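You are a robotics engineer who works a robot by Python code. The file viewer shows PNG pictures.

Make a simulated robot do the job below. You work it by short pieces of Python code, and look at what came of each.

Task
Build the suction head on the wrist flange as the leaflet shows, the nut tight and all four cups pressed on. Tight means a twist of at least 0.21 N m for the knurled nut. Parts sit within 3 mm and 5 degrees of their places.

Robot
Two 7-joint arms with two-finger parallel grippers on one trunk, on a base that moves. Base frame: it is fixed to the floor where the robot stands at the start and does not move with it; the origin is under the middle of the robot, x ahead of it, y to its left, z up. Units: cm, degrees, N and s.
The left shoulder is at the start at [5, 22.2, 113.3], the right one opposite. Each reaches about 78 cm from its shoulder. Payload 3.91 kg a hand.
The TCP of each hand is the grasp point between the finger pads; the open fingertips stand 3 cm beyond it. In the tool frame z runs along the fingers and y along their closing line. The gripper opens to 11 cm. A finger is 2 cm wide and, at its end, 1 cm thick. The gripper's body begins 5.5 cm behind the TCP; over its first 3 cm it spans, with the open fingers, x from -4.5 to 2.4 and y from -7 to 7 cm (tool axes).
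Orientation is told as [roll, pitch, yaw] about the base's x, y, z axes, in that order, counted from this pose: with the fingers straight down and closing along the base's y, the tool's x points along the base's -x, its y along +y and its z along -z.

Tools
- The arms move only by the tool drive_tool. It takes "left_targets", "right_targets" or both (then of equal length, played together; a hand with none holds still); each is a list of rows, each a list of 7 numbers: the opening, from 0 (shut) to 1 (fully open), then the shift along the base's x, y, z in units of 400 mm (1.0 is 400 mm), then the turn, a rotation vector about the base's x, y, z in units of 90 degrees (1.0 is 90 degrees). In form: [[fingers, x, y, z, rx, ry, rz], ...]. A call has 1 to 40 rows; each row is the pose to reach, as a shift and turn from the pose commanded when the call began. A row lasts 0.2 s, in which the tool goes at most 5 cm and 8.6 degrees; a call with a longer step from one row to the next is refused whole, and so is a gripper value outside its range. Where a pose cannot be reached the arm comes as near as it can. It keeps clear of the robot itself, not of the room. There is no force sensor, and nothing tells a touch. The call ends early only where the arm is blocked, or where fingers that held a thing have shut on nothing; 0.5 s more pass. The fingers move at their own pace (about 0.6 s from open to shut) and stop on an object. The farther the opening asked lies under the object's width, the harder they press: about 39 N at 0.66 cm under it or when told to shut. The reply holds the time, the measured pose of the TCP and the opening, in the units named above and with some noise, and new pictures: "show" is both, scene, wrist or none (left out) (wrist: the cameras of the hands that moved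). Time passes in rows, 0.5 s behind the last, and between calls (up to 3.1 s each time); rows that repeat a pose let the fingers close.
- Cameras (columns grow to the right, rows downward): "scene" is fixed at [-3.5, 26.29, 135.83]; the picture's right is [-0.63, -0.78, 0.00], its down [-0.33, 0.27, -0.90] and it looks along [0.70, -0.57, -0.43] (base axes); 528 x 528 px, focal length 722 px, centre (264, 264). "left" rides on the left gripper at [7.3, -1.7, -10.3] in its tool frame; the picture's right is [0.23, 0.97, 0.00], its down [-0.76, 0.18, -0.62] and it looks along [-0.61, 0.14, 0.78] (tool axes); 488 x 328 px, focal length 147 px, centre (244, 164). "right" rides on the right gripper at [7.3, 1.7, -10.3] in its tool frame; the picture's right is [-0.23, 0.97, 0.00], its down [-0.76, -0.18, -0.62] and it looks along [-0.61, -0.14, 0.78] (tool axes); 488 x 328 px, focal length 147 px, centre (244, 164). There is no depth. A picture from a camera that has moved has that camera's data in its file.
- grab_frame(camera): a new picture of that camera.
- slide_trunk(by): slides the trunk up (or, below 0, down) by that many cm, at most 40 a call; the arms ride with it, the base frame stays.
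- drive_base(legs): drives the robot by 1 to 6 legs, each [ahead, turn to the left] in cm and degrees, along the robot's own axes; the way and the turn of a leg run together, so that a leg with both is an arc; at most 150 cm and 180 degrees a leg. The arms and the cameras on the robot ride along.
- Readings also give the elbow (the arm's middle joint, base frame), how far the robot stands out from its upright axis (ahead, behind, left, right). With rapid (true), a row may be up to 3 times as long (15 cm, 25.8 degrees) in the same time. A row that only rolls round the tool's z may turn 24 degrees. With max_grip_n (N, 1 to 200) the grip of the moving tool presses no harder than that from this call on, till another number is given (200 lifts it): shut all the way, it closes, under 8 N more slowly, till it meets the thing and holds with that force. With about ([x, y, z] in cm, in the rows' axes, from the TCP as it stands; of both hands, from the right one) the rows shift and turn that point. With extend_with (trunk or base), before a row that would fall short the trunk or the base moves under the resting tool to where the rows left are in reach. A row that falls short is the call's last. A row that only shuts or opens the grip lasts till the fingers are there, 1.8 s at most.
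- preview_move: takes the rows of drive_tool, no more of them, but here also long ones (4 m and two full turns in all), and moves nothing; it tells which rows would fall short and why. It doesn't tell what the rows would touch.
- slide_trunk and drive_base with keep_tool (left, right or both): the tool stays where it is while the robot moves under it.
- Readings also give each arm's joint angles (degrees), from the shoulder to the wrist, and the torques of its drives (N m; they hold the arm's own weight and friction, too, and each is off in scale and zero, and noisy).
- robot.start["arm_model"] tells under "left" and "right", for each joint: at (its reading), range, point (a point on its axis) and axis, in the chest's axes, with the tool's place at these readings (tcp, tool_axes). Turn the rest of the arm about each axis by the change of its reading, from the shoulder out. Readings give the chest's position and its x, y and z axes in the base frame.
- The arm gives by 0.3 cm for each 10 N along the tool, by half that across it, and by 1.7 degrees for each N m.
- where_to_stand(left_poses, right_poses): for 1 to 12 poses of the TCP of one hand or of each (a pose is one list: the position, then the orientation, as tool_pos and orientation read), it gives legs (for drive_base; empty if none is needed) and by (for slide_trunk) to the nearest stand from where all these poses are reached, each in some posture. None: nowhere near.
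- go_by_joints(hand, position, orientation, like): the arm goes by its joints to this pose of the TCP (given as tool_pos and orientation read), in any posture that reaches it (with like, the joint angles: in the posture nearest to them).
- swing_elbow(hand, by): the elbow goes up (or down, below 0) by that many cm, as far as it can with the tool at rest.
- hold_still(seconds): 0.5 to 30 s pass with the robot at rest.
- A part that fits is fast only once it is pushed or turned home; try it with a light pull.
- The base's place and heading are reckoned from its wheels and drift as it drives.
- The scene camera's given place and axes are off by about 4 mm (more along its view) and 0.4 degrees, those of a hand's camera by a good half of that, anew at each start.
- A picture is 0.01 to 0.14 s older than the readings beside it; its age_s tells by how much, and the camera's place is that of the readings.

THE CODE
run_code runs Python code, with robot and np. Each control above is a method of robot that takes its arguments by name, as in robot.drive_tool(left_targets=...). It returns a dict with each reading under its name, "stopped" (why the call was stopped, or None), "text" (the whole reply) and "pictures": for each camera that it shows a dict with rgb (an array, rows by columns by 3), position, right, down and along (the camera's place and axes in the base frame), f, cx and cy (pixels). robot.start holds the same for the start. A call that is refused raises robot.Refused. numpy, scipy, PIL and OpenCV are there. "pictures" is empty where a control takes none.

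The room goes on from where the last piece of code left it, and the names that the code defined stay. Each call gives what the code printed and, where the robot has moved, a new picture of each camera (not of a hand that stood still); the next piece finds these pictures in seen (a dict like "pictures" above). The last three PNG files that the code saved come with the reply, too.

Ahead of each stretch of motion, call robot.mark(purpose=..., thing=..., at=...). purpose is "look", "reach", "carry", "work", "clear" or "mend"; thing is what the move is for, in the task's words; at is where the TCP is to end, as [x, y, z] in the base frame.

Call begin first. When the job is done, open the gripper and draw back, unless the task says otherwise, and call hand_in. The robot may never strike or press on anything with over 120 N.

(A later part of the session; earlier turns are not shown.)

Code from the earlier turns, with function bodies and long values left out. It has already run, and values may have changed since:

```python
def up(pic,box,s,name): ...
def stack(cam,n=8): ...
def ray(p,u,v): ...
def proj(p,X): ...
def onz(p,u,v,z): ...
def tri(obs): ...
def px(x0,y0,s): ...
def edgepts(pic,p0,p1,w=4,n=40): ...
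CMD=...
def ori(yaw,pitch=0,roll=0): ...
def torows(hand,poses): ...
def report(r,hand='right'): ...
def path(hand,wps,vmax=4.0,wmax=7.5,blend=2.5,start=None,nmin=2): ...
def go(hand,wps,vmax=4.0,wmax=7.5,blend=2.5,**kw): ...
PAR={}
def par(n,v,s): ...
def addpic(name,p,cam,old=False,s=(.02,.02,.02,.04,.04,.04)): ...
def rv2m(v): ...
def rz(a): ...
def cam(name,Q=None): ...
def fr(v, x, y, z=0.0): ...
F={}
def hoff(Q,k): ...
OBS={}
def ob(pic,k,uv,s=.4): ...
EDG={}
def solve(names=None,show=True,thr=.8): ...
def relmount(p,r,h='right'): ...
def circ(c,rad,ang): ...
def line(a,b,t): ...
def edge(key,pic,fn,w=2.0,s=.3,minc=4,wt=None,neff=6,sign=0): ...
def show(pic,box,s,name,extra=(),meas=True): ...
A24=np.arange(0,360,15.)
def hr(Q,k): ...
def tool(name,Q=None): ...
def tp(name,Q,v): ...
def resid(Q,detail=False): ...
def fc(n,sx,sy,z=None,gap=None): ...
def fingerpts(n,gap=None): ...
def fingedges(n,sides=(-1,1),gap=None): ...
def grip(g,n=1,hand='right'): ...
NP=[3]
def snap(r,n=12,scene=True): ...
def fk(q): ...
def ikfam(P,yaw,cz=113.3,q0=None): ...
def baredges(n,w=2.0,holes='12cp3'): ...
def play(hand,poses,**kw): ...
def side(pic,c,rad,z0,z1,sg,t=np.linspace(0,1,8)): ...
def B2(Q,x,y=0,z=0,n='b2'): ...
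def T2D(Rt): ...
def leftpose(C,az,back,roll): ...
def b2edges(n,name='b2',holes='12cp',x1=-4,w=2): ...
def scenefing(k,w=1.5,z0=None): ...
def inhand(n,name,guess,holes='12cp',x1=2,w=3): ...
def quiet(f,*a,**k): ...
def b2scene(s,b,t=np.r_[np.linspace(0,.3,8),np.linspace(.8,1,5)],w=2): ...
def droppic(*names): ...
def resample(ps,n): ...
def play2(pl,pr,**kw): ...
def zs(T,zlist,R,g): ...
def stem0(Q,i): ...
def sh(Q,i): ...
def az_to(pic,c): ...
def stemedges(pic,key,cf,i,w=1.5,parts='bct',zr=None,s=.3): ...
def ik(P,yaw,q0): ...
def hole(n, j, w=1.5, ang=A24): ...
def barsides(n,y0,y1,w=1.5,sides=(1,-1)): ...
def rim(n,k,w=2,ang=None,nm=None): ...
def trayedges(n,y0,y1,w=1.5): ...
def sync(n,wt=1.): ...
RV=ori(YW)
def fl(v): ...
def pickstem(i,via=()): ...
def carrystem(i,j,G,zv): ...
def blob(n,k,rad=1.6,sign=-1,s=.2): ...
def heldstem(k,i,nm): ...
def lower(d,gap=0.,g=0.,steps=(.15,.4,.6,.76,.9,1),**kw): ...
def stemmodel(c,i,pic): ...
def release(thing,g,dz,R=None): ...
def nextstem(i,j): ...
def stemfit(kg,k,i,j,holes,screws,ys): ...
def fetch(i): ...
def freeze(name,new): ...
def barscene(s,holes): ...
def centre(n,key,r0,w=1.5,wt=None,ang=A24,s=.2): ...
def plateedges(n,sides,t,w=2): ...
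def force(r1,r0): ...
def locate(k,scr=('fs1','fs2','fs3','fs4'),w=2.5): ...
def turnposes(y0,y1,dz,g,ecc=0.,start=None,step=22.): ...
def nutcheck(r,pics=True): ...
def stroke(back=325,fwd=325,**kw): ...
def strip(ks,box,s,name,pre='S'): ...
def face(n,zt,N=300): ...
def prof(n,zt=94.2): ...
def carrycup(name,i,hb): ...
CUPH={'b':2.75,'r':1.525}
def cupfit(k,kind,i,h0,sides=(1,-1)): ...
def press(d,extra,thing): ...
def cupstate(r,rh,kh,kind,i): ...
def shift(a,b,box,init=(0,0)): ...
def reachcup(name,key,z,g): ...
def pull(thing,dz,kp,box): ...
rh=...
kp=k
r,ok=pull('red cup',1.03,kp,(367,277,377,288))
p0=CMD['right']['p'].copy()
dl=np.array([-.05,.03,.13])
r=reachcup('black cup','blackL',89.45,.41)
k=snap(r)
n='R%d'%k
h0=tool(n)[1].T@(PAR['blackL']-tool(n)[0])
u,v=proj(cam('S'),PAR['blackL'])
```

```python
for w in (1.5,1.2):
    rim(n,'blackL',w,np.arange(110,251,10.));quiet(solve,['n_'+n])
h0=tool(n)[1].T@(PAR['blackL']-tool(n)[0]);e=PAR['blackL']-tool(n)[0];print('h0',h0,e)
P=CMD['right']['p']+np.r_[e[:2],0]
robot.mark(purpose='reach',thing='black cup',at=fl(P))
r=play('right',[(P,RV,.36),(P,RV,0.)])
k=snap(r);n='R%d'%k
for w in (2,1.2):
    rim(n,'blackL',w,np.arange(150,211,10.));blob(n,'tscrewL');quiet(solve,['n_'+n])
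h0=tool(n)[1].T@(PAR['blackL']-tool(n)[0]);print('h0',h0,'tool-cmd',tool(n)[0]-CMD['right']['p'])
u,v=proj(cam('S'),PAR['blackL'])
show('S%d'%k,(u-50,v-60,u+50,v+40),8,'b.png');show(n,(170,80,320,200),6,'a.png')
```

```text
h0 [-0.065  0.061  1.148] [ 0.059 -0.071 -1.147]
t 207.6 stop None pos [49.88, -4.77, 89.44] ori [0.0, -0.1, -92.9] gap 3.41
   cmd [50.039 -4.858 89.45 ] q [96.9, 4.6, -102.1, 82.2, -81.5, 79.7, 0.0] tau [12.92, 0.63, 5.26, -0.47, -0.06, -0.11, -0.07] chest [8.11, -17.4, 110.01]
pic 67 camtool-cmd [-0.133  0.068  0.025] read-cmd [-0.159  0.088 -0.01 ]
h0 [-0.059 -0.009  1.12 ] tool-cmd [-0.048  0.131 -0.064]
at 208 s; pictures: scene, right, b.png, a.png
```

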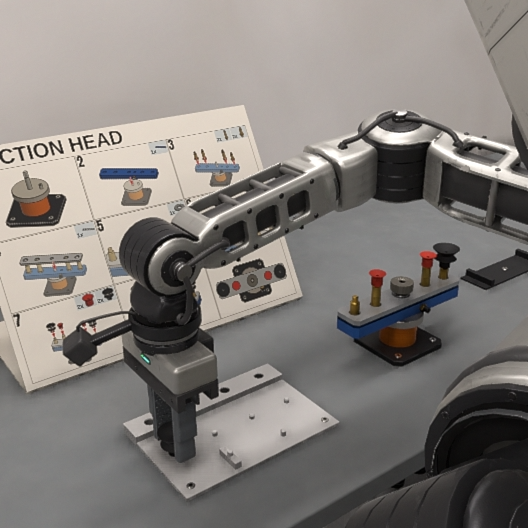

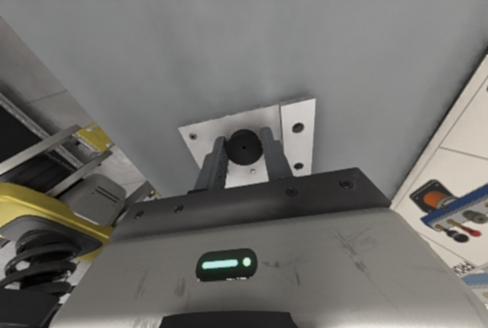

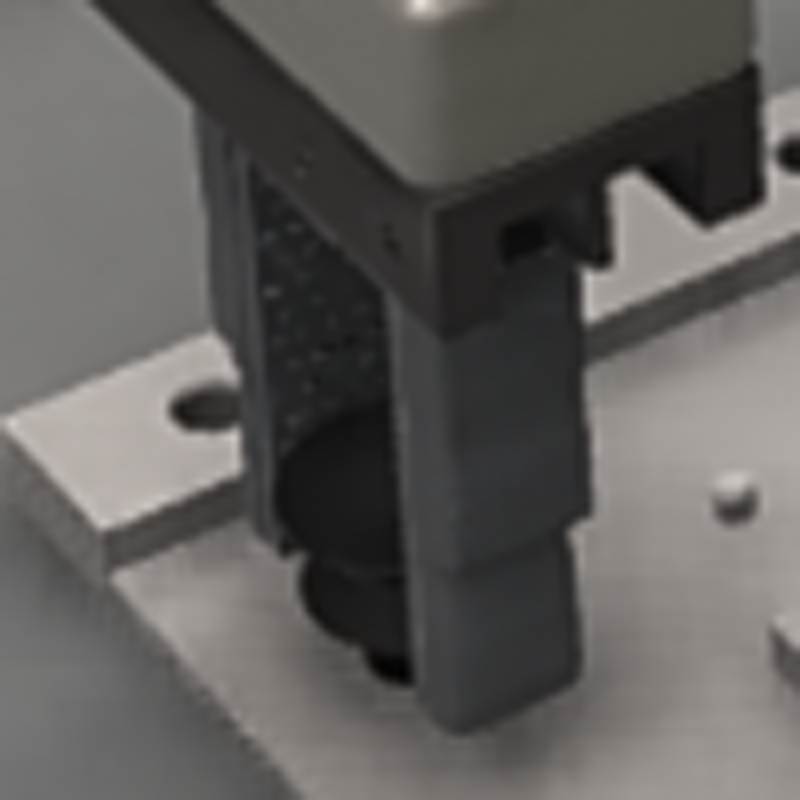

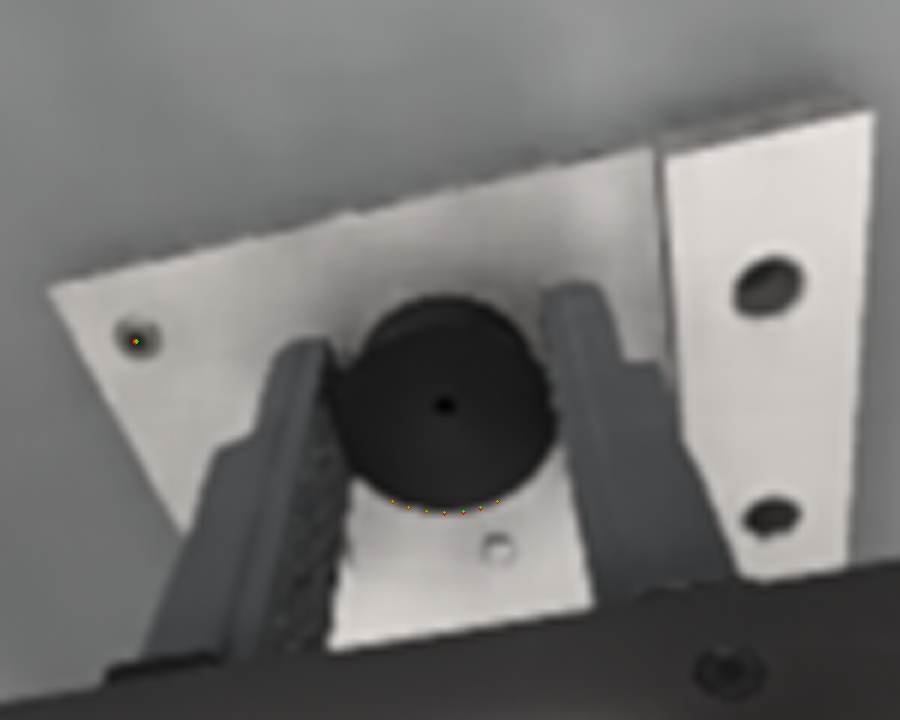

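```python
print(CUPH, F['top1'](PAR))
r=carrycup('black cup',1,3.95)
k=snap(r);locate(k);rh=r;kh=k
d=cupfit(k,'b',1,[-.06,0,1.14])
```

```text
{'b': 2.75, 'r': 1.525} [ 50.725 -32.081  94.63 ]
t 210.6 stop None pos [50.39, -31.92, 99.3] ori [0.0, -0.2, -92.8] gap 3.35
   cmd [ 50.725 -32.081  99.28 ] q [108.2, 56.4, -95.5, 115.2, -76.9, 94.6, -17.2] tau [9.63, -1.56, 4.97, -0.53, -0.07, -0.14, 0.01] chest [8.11, -17.39, 109.97]
pic 68 camtool-cmd [-0.11   0.138  0.03 ] read-cmd [-0.335  0.161  0.02 ]
R68 tool [ 50.549 -31.937  99.331] tool-cmd [-0.176  0.144  0.05 ] []
in hand [-0.082  0.004  1.11 ] neck [0.711 0.733] cup bottom - stem top [-0.142  0.083  0.828] tool-cmd [-0.143  0.169  0.038]
at 211 s; pictures: scene, right, b.png, a.png
```

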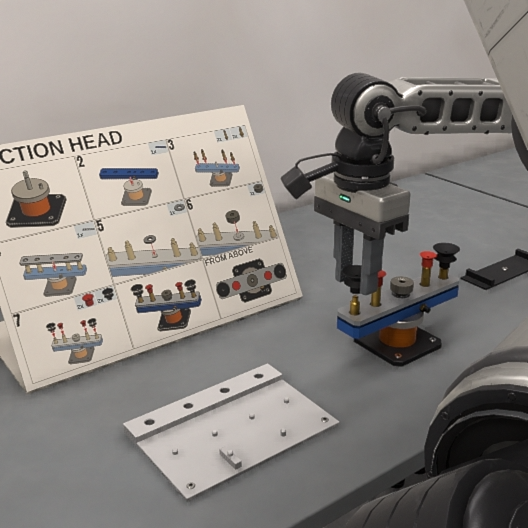

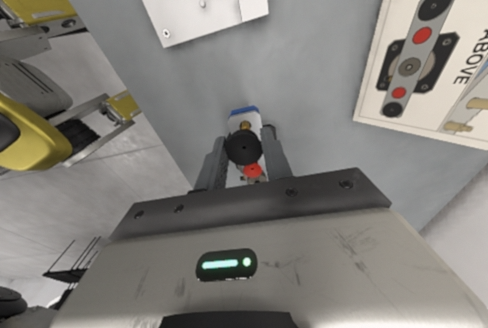

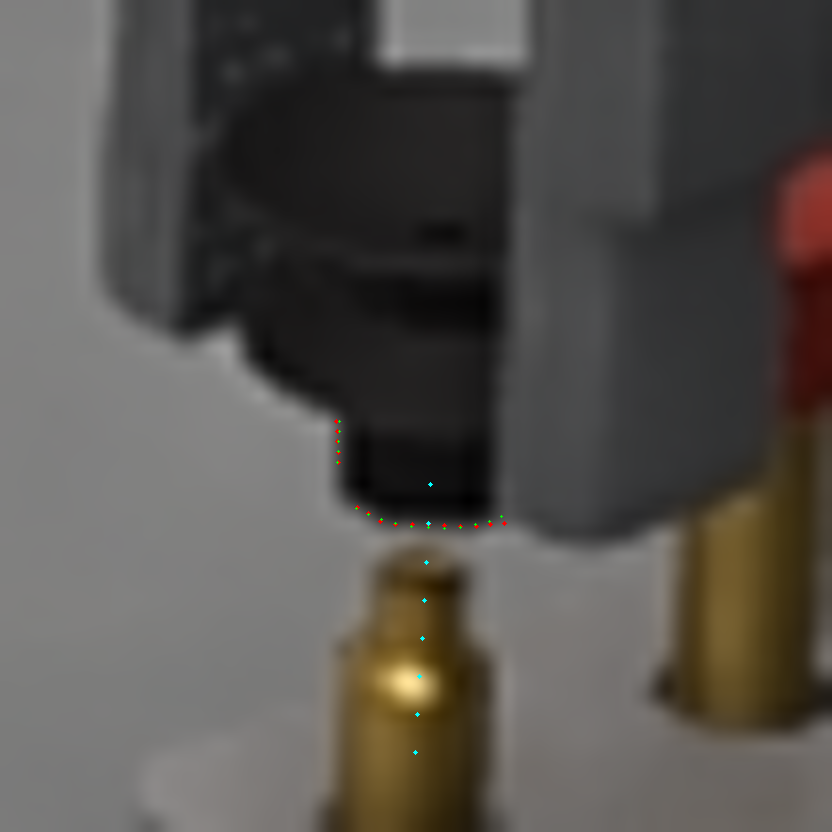

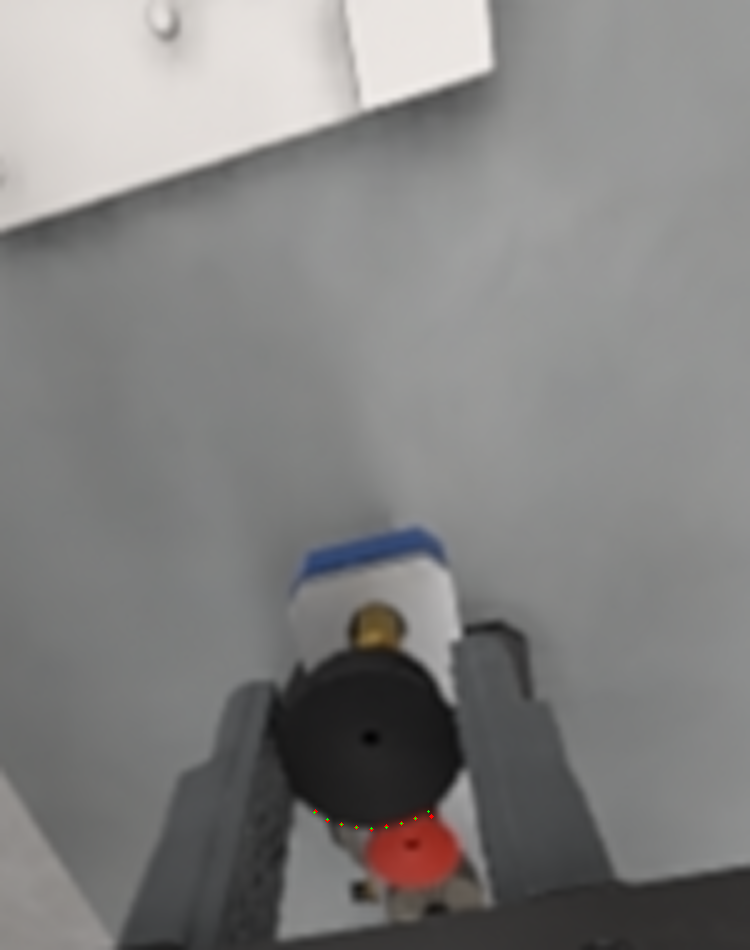

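```python
n='R%d'%kh
for w in (2,1.2):
    plateedges(n,(1,),np.linspace(.04,.12,6),w)
    plateedges(n,(-1,),np.linspace(.04,.12,6),w)
    quiet(solve,['n_'+n,'hc%d'%kh])
d=cupfit(kh,'b',1,[-.06,0,1.14],sides=(1,-1))
top=F['top1'](PAR)
ex=[line(fr(PAR['ps'],2,8.7),fr(PAR['ps'],2,5),np.linspace(0,1,8)),line(fr(PAR['ps'],-2,8.7),fr(PAR['ps'],-2,5),np.linspace(0,1,8)),circ(np.r_[top[:2],PAR['ps'][2]],.7,A24[::2])]
print(PAR['ps'])
show(n,(215,95,285,185),10,'a.png',ex)
```

```text
in hand [-0.074  0.006  1.099] neck [0.712 0.733] cup bottom - stem top [-0.159  0.098  0.839] tool-cmd [-0.162  0.175  0.038]
[ 50.32  -40.315  92.406  -2.591]
at 211 s; pictures: b.png, a.png
```

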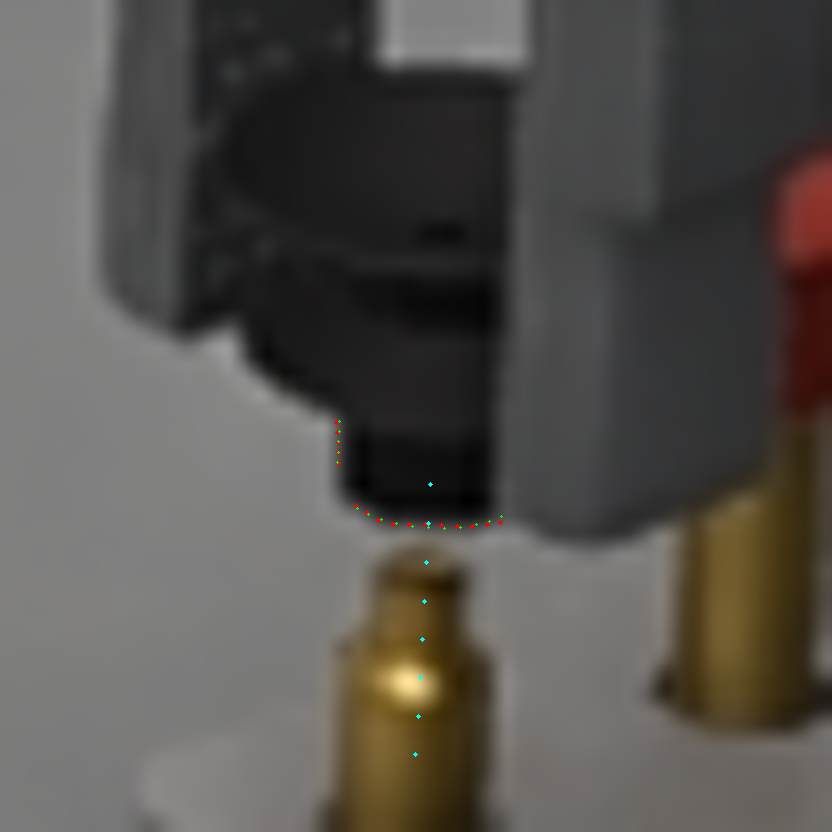

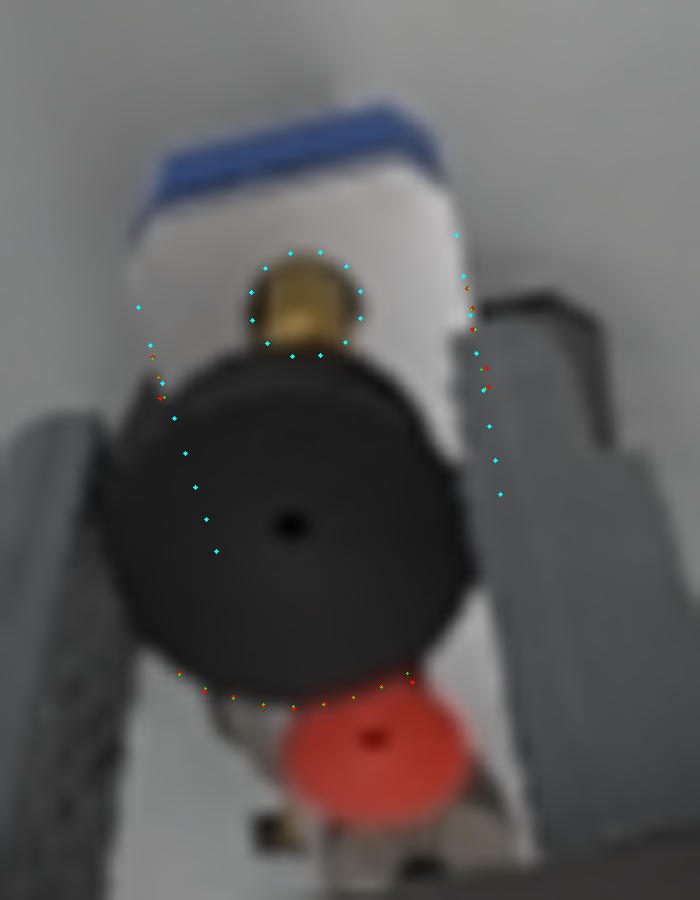

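```python
for sx in (1,-1): EDG.pop((n,'pse%d'%sx),None)
par('hr1',[.72],[.1])
for w in (1.2,1.0):
    hc=lambda Q:fr(Q['ps'],0,8.25)
    a=az_to(n,hc(PAR))
    edge('h1',n,lambda Q:circ(hc(Q),Q['hr1'][0],a+np.arange(-110,111,10.)),w=w,neff=5,wt=[0,0,1])
    blob(n,'tscrewL')
    quiet(solve,['n_'+n,'hc%d'%kh,'hr1'])
print(hc(PAR),F['top1'](PAR),PAR['hr1'])
d=cupfit(kh,'b',1,[-.06,0,1.14],sides=(1,-1))
show(n,(215,95,285,185),10,'a.png')
print({k_:np.round(v,2) for k_,v in resid(PAR,True).items() if n in str(k_) or 'S%d'%kh in str(k_)})
```

```text
[ 50.693 -32.073  92.406] [ 50.725 -32.081  94.63 ] [0.69]
in hand [-0.086  0.004  1.103] neck [0.709 0.733] cup bottom - stem top [-0.162  0.115  0.836] tool-cmd [-0.162  0.204  0.039]
{('R68', 'hc68r'): array([ 0.2 , -0.25,  0.11, -0.04, -0.09,  0.06,  0.1 ,  0.14, -0.96]), ('S68', 'hc68s1'): array([-0.06, -0.06, -0.01,  0.04,  0.14]), ('S68', 'hc68b'): array([ 0.15,  0.11, -0.02, -0.05,  0.13,  0.25,  0.22,  0.15, -0.02, -0.09, -0.22]), ('R68', 'h1'): array([-0.14, -0.24, -0.25, -0.2 , -0.15, -0.  ,  0.05,  0.15,  0.15,  0.2 ,  0.2 ,  0.1 ,  0.16,  0.21,  0.27,  0.07,  0.02,  0.08,  0.03,  0.03,
       -0.06, -0.21, -0.46])}
at 211 s; pictures: b.png, a.png
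```

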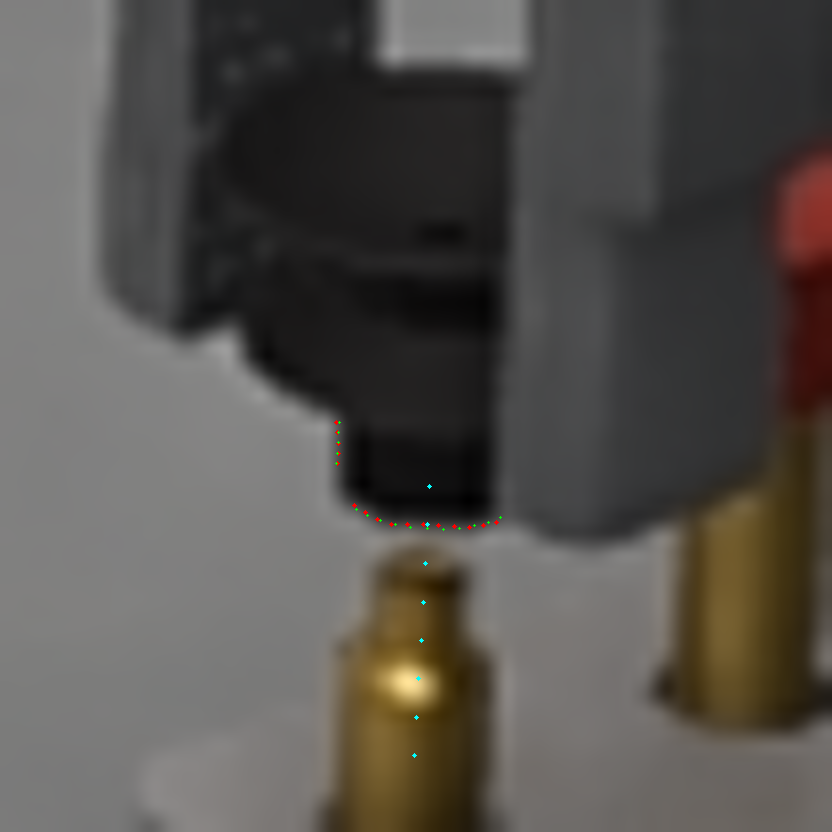

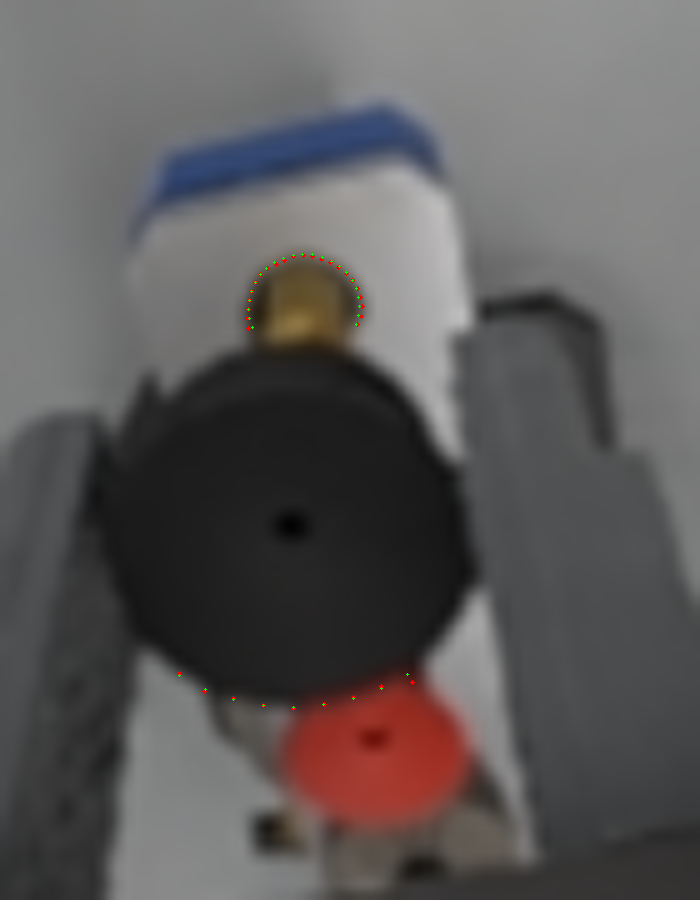

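```python
d=np.array([-.145,.105,.836])
r=press(d,.5,'black cup')
kp=cupstate(r,rh,kh,'b',1)
```

```text
t 212.4 stop None pos [50.61, -32.04, 97.71] ori [0.0, 0.0, -92.9] gap 3.35
   cmd [ 50.87  -32.186  97.094] q [107.7, 56.8, -97.9, 115.5, -78.4, 92.1, -17.8] tau [3.7, -1.78, 0.46, -0.1, -0.74, -0.69, 0.0] chest [8.01, -17.31, 110.2]
pic 69 camtool-cmd [-0.078  0.135  0.734] read-cmd [-0.26   0.146  0.616]
F [-3.655 -1.343 18.39 ]
tool-cmd [-0.134  0.137  0.701] cup bottom - stem top (if no slip) [ 0.012 -0.054 -0.688]
at 212 s; pictures: scene, right, b.png, a.png
```

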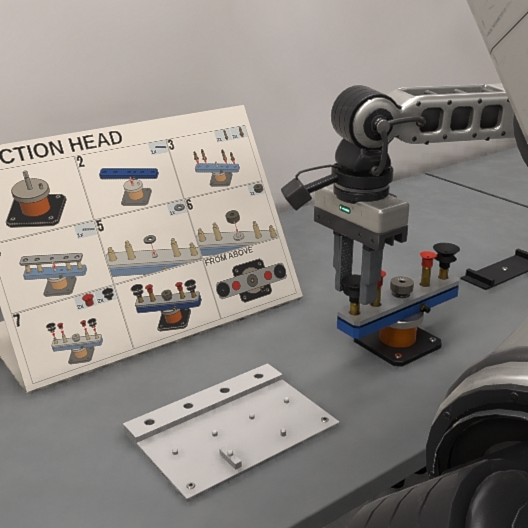

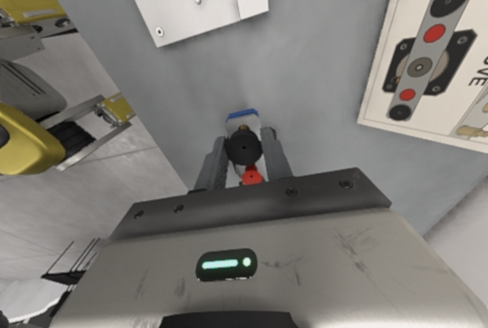

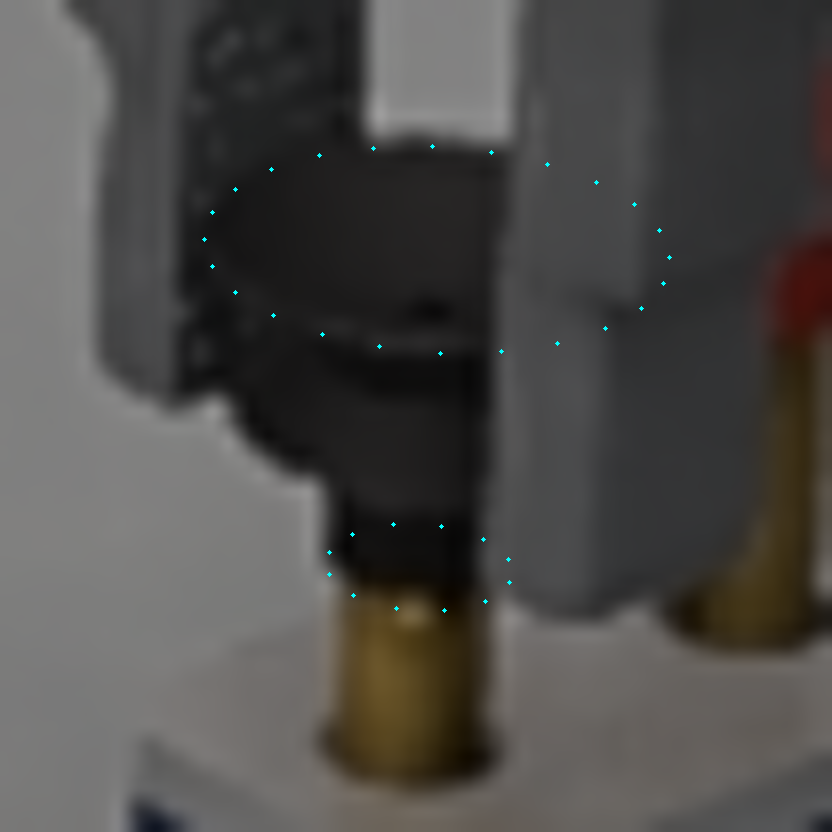

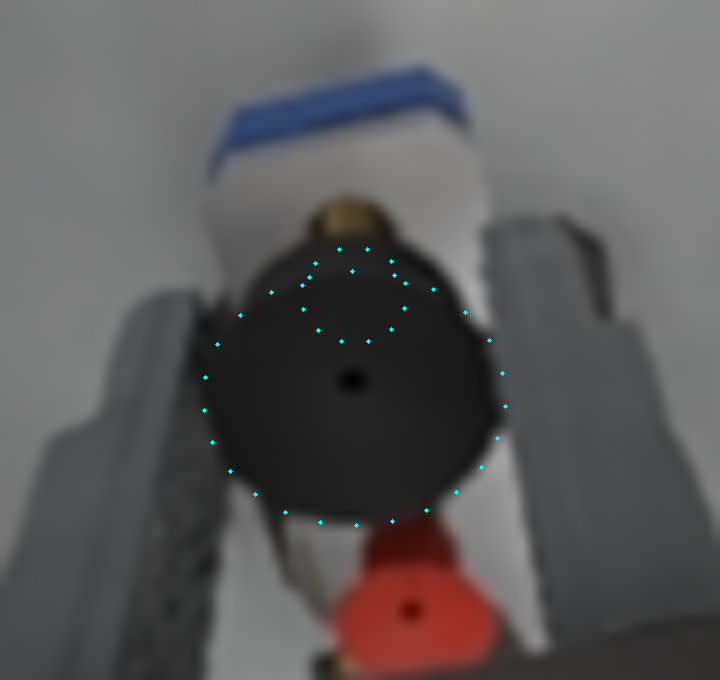

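```python
u,v=proj(cam('S'),F['top1'](PAR));print(u,v)
box=(int(u)-12,int(v)-3,int(u)+2,int(v)+5)
print('descent px',shift('S%d'%kh,'S%d'%kp,(box[0],box[1]-11,box[2],box[3]-11),(0,11)))
r,ok=pull('black cup',.93,kp,box);print(ok)
strip([kh,kp,NP[0]],(int(u)-22,int(v)-36,int(u)+22,int(v)+22),9,'a.png')
```

```text
355.21399372686886 296.6851428577013
descent px [-0.034  9.799]
t 213.3 stop None pos [50.64, -32.04, 97.72] ori [-0.2, -0.2, -92.9] gap 3.35
   cmd [ 50.87  -32.186  98.024] q [107.7, 56.7, -97.8, 115.4, -78.1, 92.4, -17.8] tau [10.6, -1.76, 6.07, -1.71, -0.5, -0.17, -0.05] chest [8.09, -17.5, 110.05]
pic 70 camtool-cmd [-0.107  0.191  0.084] read-cmd [-0.23   0.146 -0.304]
F [-2.035  0.51  -3.229] cup shift px [-0.012 -0.005]
True
at 213 s; pictures: scene, a.png
```

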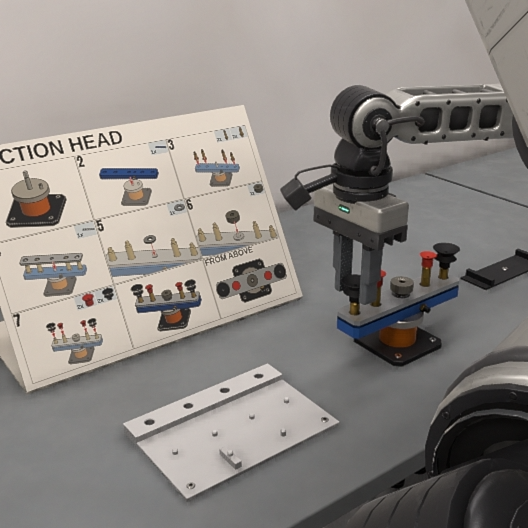

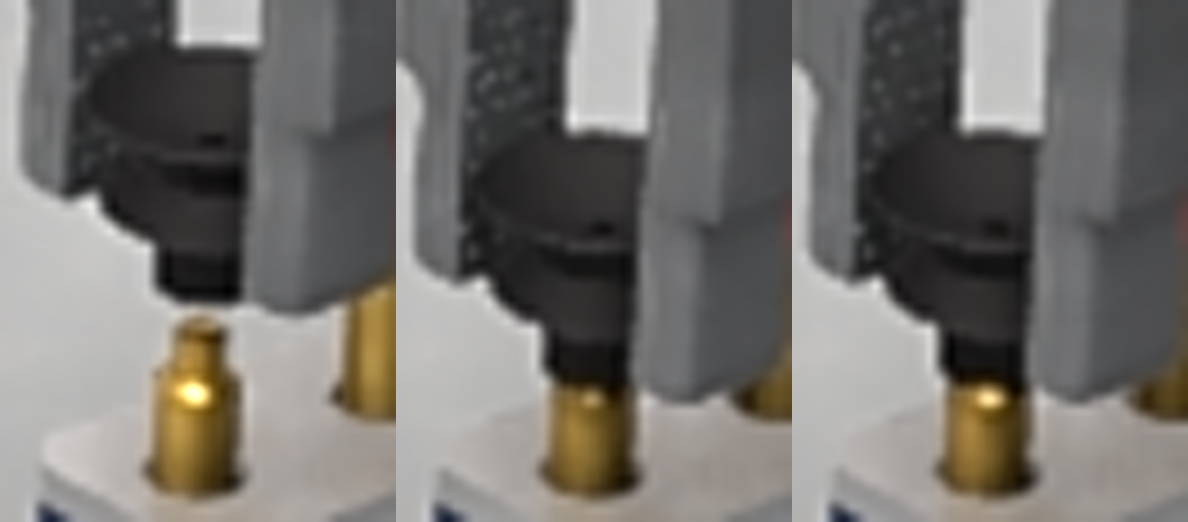

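```python
c=CMD['right'];p0=c['p'].copy();P=np.array([46.,-24.,109.])
robot.mark(purpose='clear',thing='black cup',at=fl(P))
r=play('right',[(p0-[0,0,.1],RV,.43)]+path('right',[(p0+[0,0,6],RV,.43),(P,RV,.6)],blend=2.5,start=dict(p=p0-[0,0,.1],R=RV,g=.43)))
k=snap(r);s='S%d'%k
up(s,(325,225,475,375),7,'a.png')
up('R%d'%k,(190,110,330,210),7,'b.png')
up(s,(0,150,310,380),4,'c.png')
```

```text
t 215.5 stop None pos [45.95, -24.02, 108.85] ori [-0.1, -0.1, -92.8] gap 6.68
   cmd [ 46. -24. 109.] q [119.5, 40.5, -89.2, 110.6, -61.7, 100.3, -3.1] tau [10.06, -1.36, 4.54, -1.64, -0.05, -0.18, -0.02] chest [8.12, -17.5, 110.0]
pic 71 camtool-cmd [-0.04   0.093 -0.038] read-cmd [-0.05 -0.02 -0.15]
Traceback (most recent call last):
  File "code97", line 5, in <module>
    up(s,(325,225,475,375),7,'a.png')
    ~~^^^^^^^^^^^^^^^^^^^^^^^^^^^^^^^
  File "code1", line 11, in up
    c=im[y0:y1,x0:x1]
      ~~^^^^^^^^^^^^^
TypeError: string indices must be integers, not 'tuple'
at 216 s; pictures: scene, right
```

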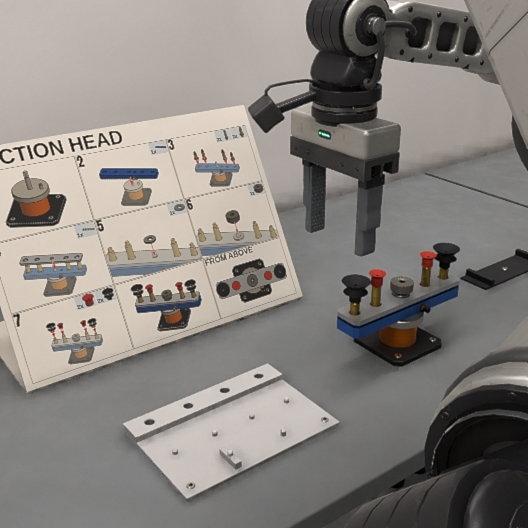

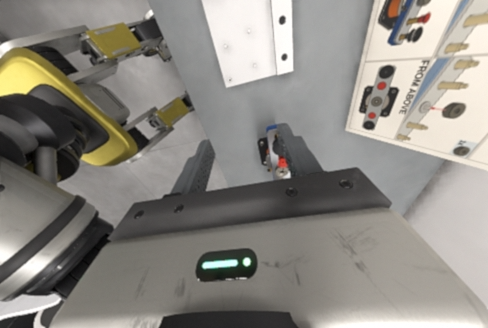

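```python
from PIL import Image
ims=[robot.grab_frame(camera='scene')['pictures']['scene']['rgb'].astype(float) for _ in range(8)]
A=np.mean(ims,0).clip(0,255).astype(np.uint8)
def big(box,s_,f):
    im=Image.fromarray(A).crop(box);im.resize((im.width*s_,im.height*s_),Image.LANCZOS).save(f)
big((325,230,475,375),7,'a.png');big((120,250,300,340),7,'c.png')
for i in (1,2,3,4):
    j=0 if i in (1,4) else 1;top=F['top%d'%i](PAR);nm='fin%d'%i
    par(nm,np.r_[top[:2],top[2]-.6+CUPH['br'[j]]],[.03,.03,.3])
    a=az_to(s,PAR[nm])
    for w in (1.5,1.):
        edge(nm,s,lambda Q,nm=nm,j=j,a=a:circ(Q[nm],Q['rad'][j],a+np.arange(100,261,10.)),w=w,neff=6)
        quiet(solve,[nm])
    print(i,'rim',PAR[nm],'off axis',PAR[nm][:2]-top[:2],'depth',PAR[nm][2]-CUPH['br'[j]]-top[2])
show(s,(335,235,465,330),9,'b.png')
```

```text
1 rim [ 50.721 -32.086  96.796] off axis [-0.005 -0.005] depth -0.584276304098907
2 rim [ 50.537 -35.696  96.773] off axis [-0.002 -0.002] depth -0.5369931672848907
3 rim [ 50.095 -44.925  96.753] off axis [-0.015 -0.011] depth -0.5565909503973074
4 rim [ 49.892 -48.485  96.757] off axis [-0.001 -0.   ] depth -0.6237325885308422
at 216 s; pictures: a.png, c.png, b.png
```

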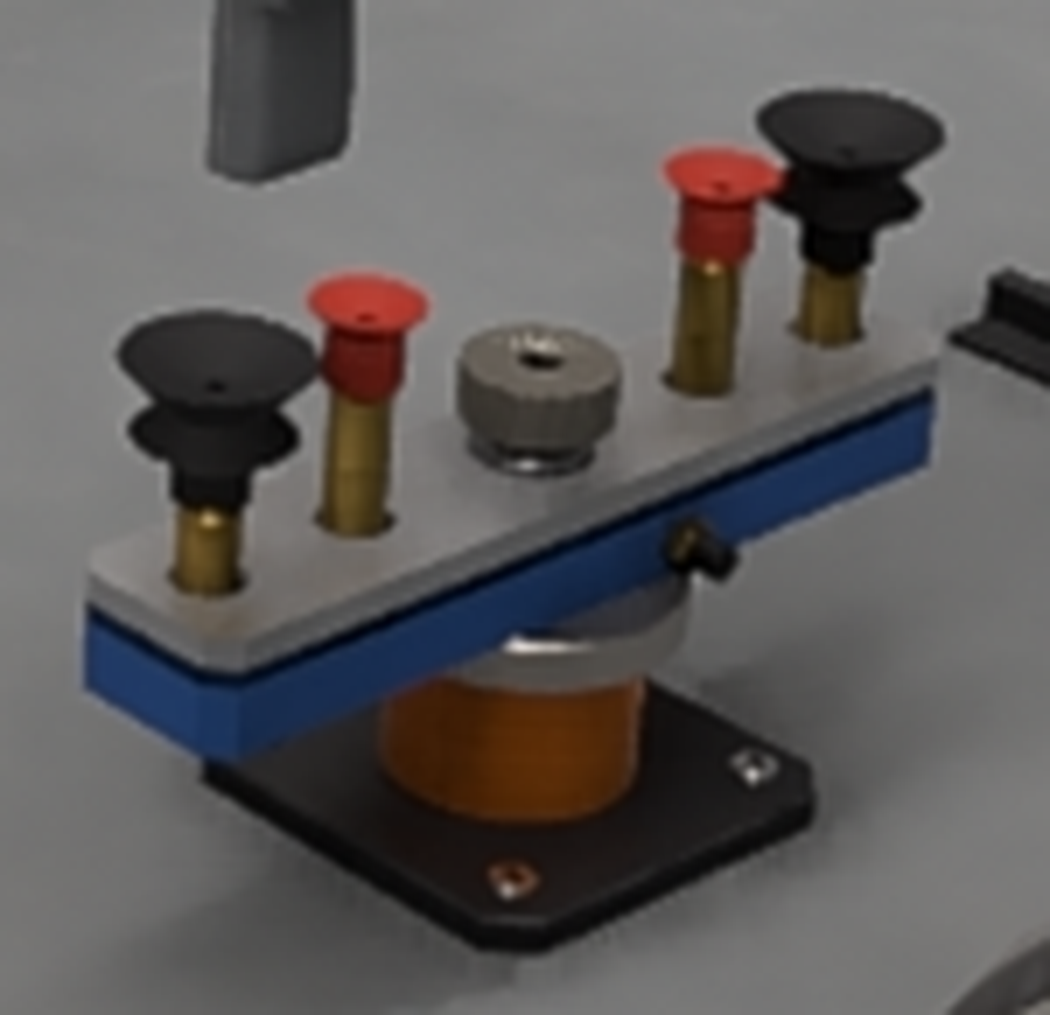

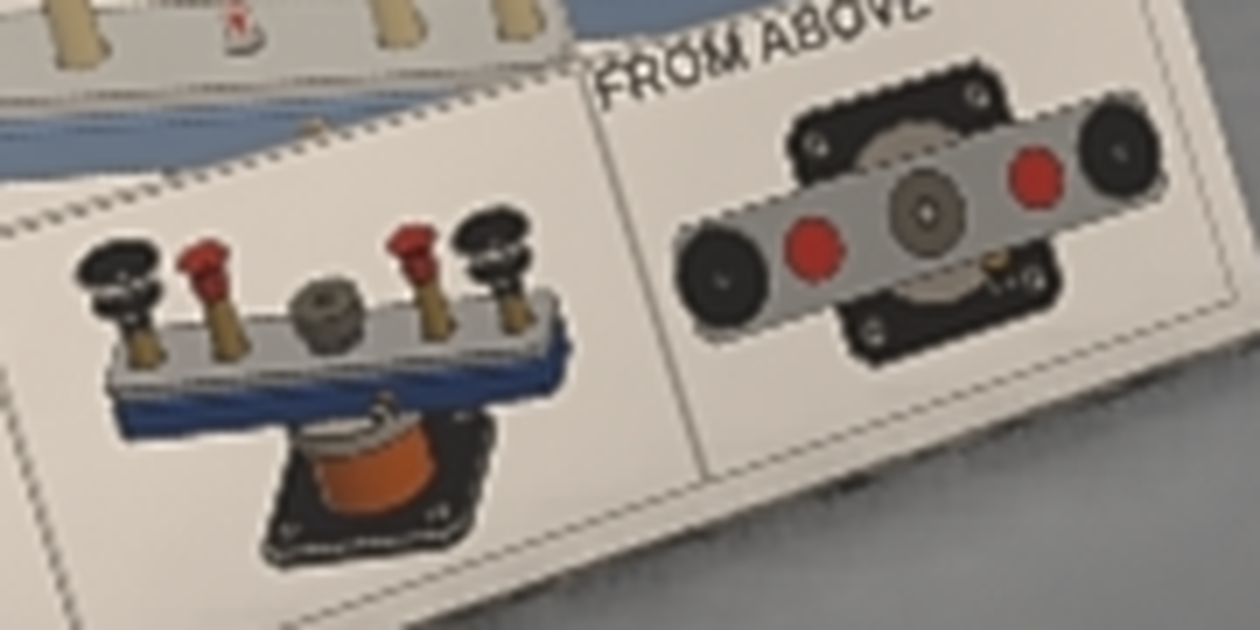

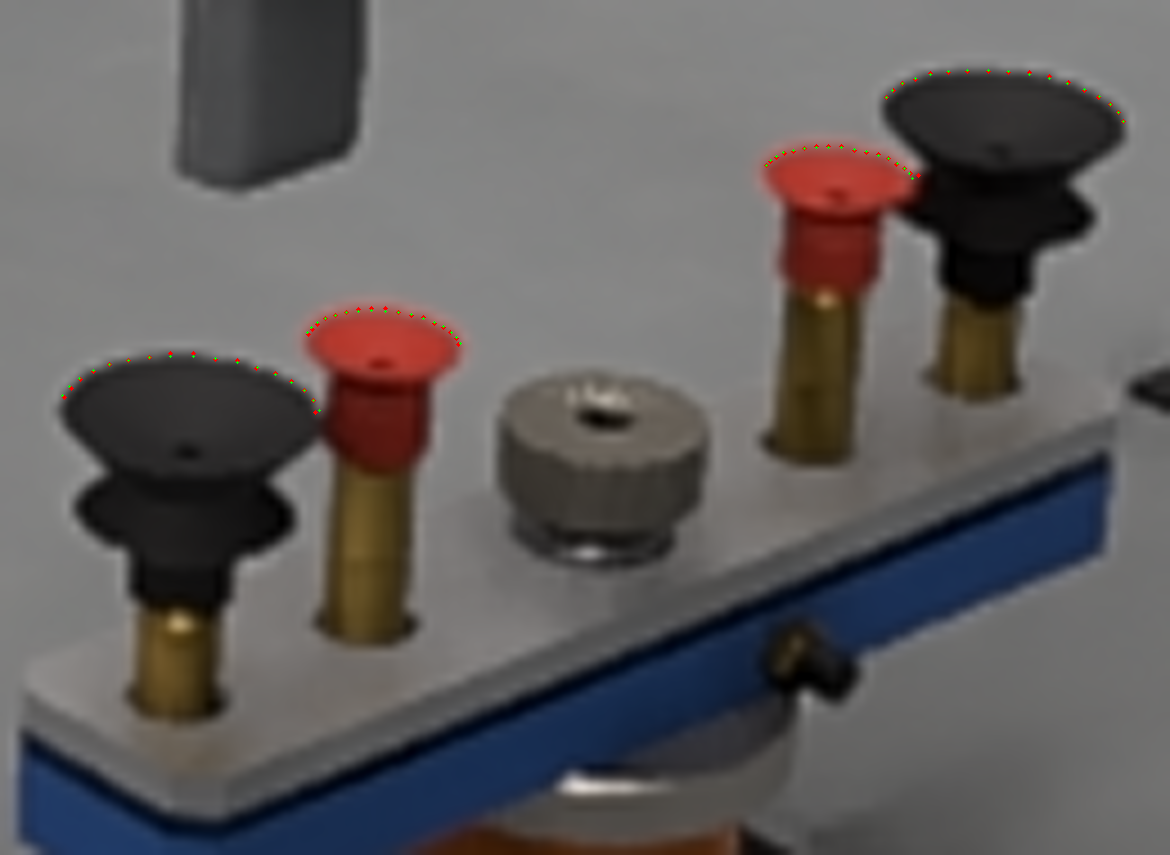

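Request:
hand_in()

```text
Handed in.
```

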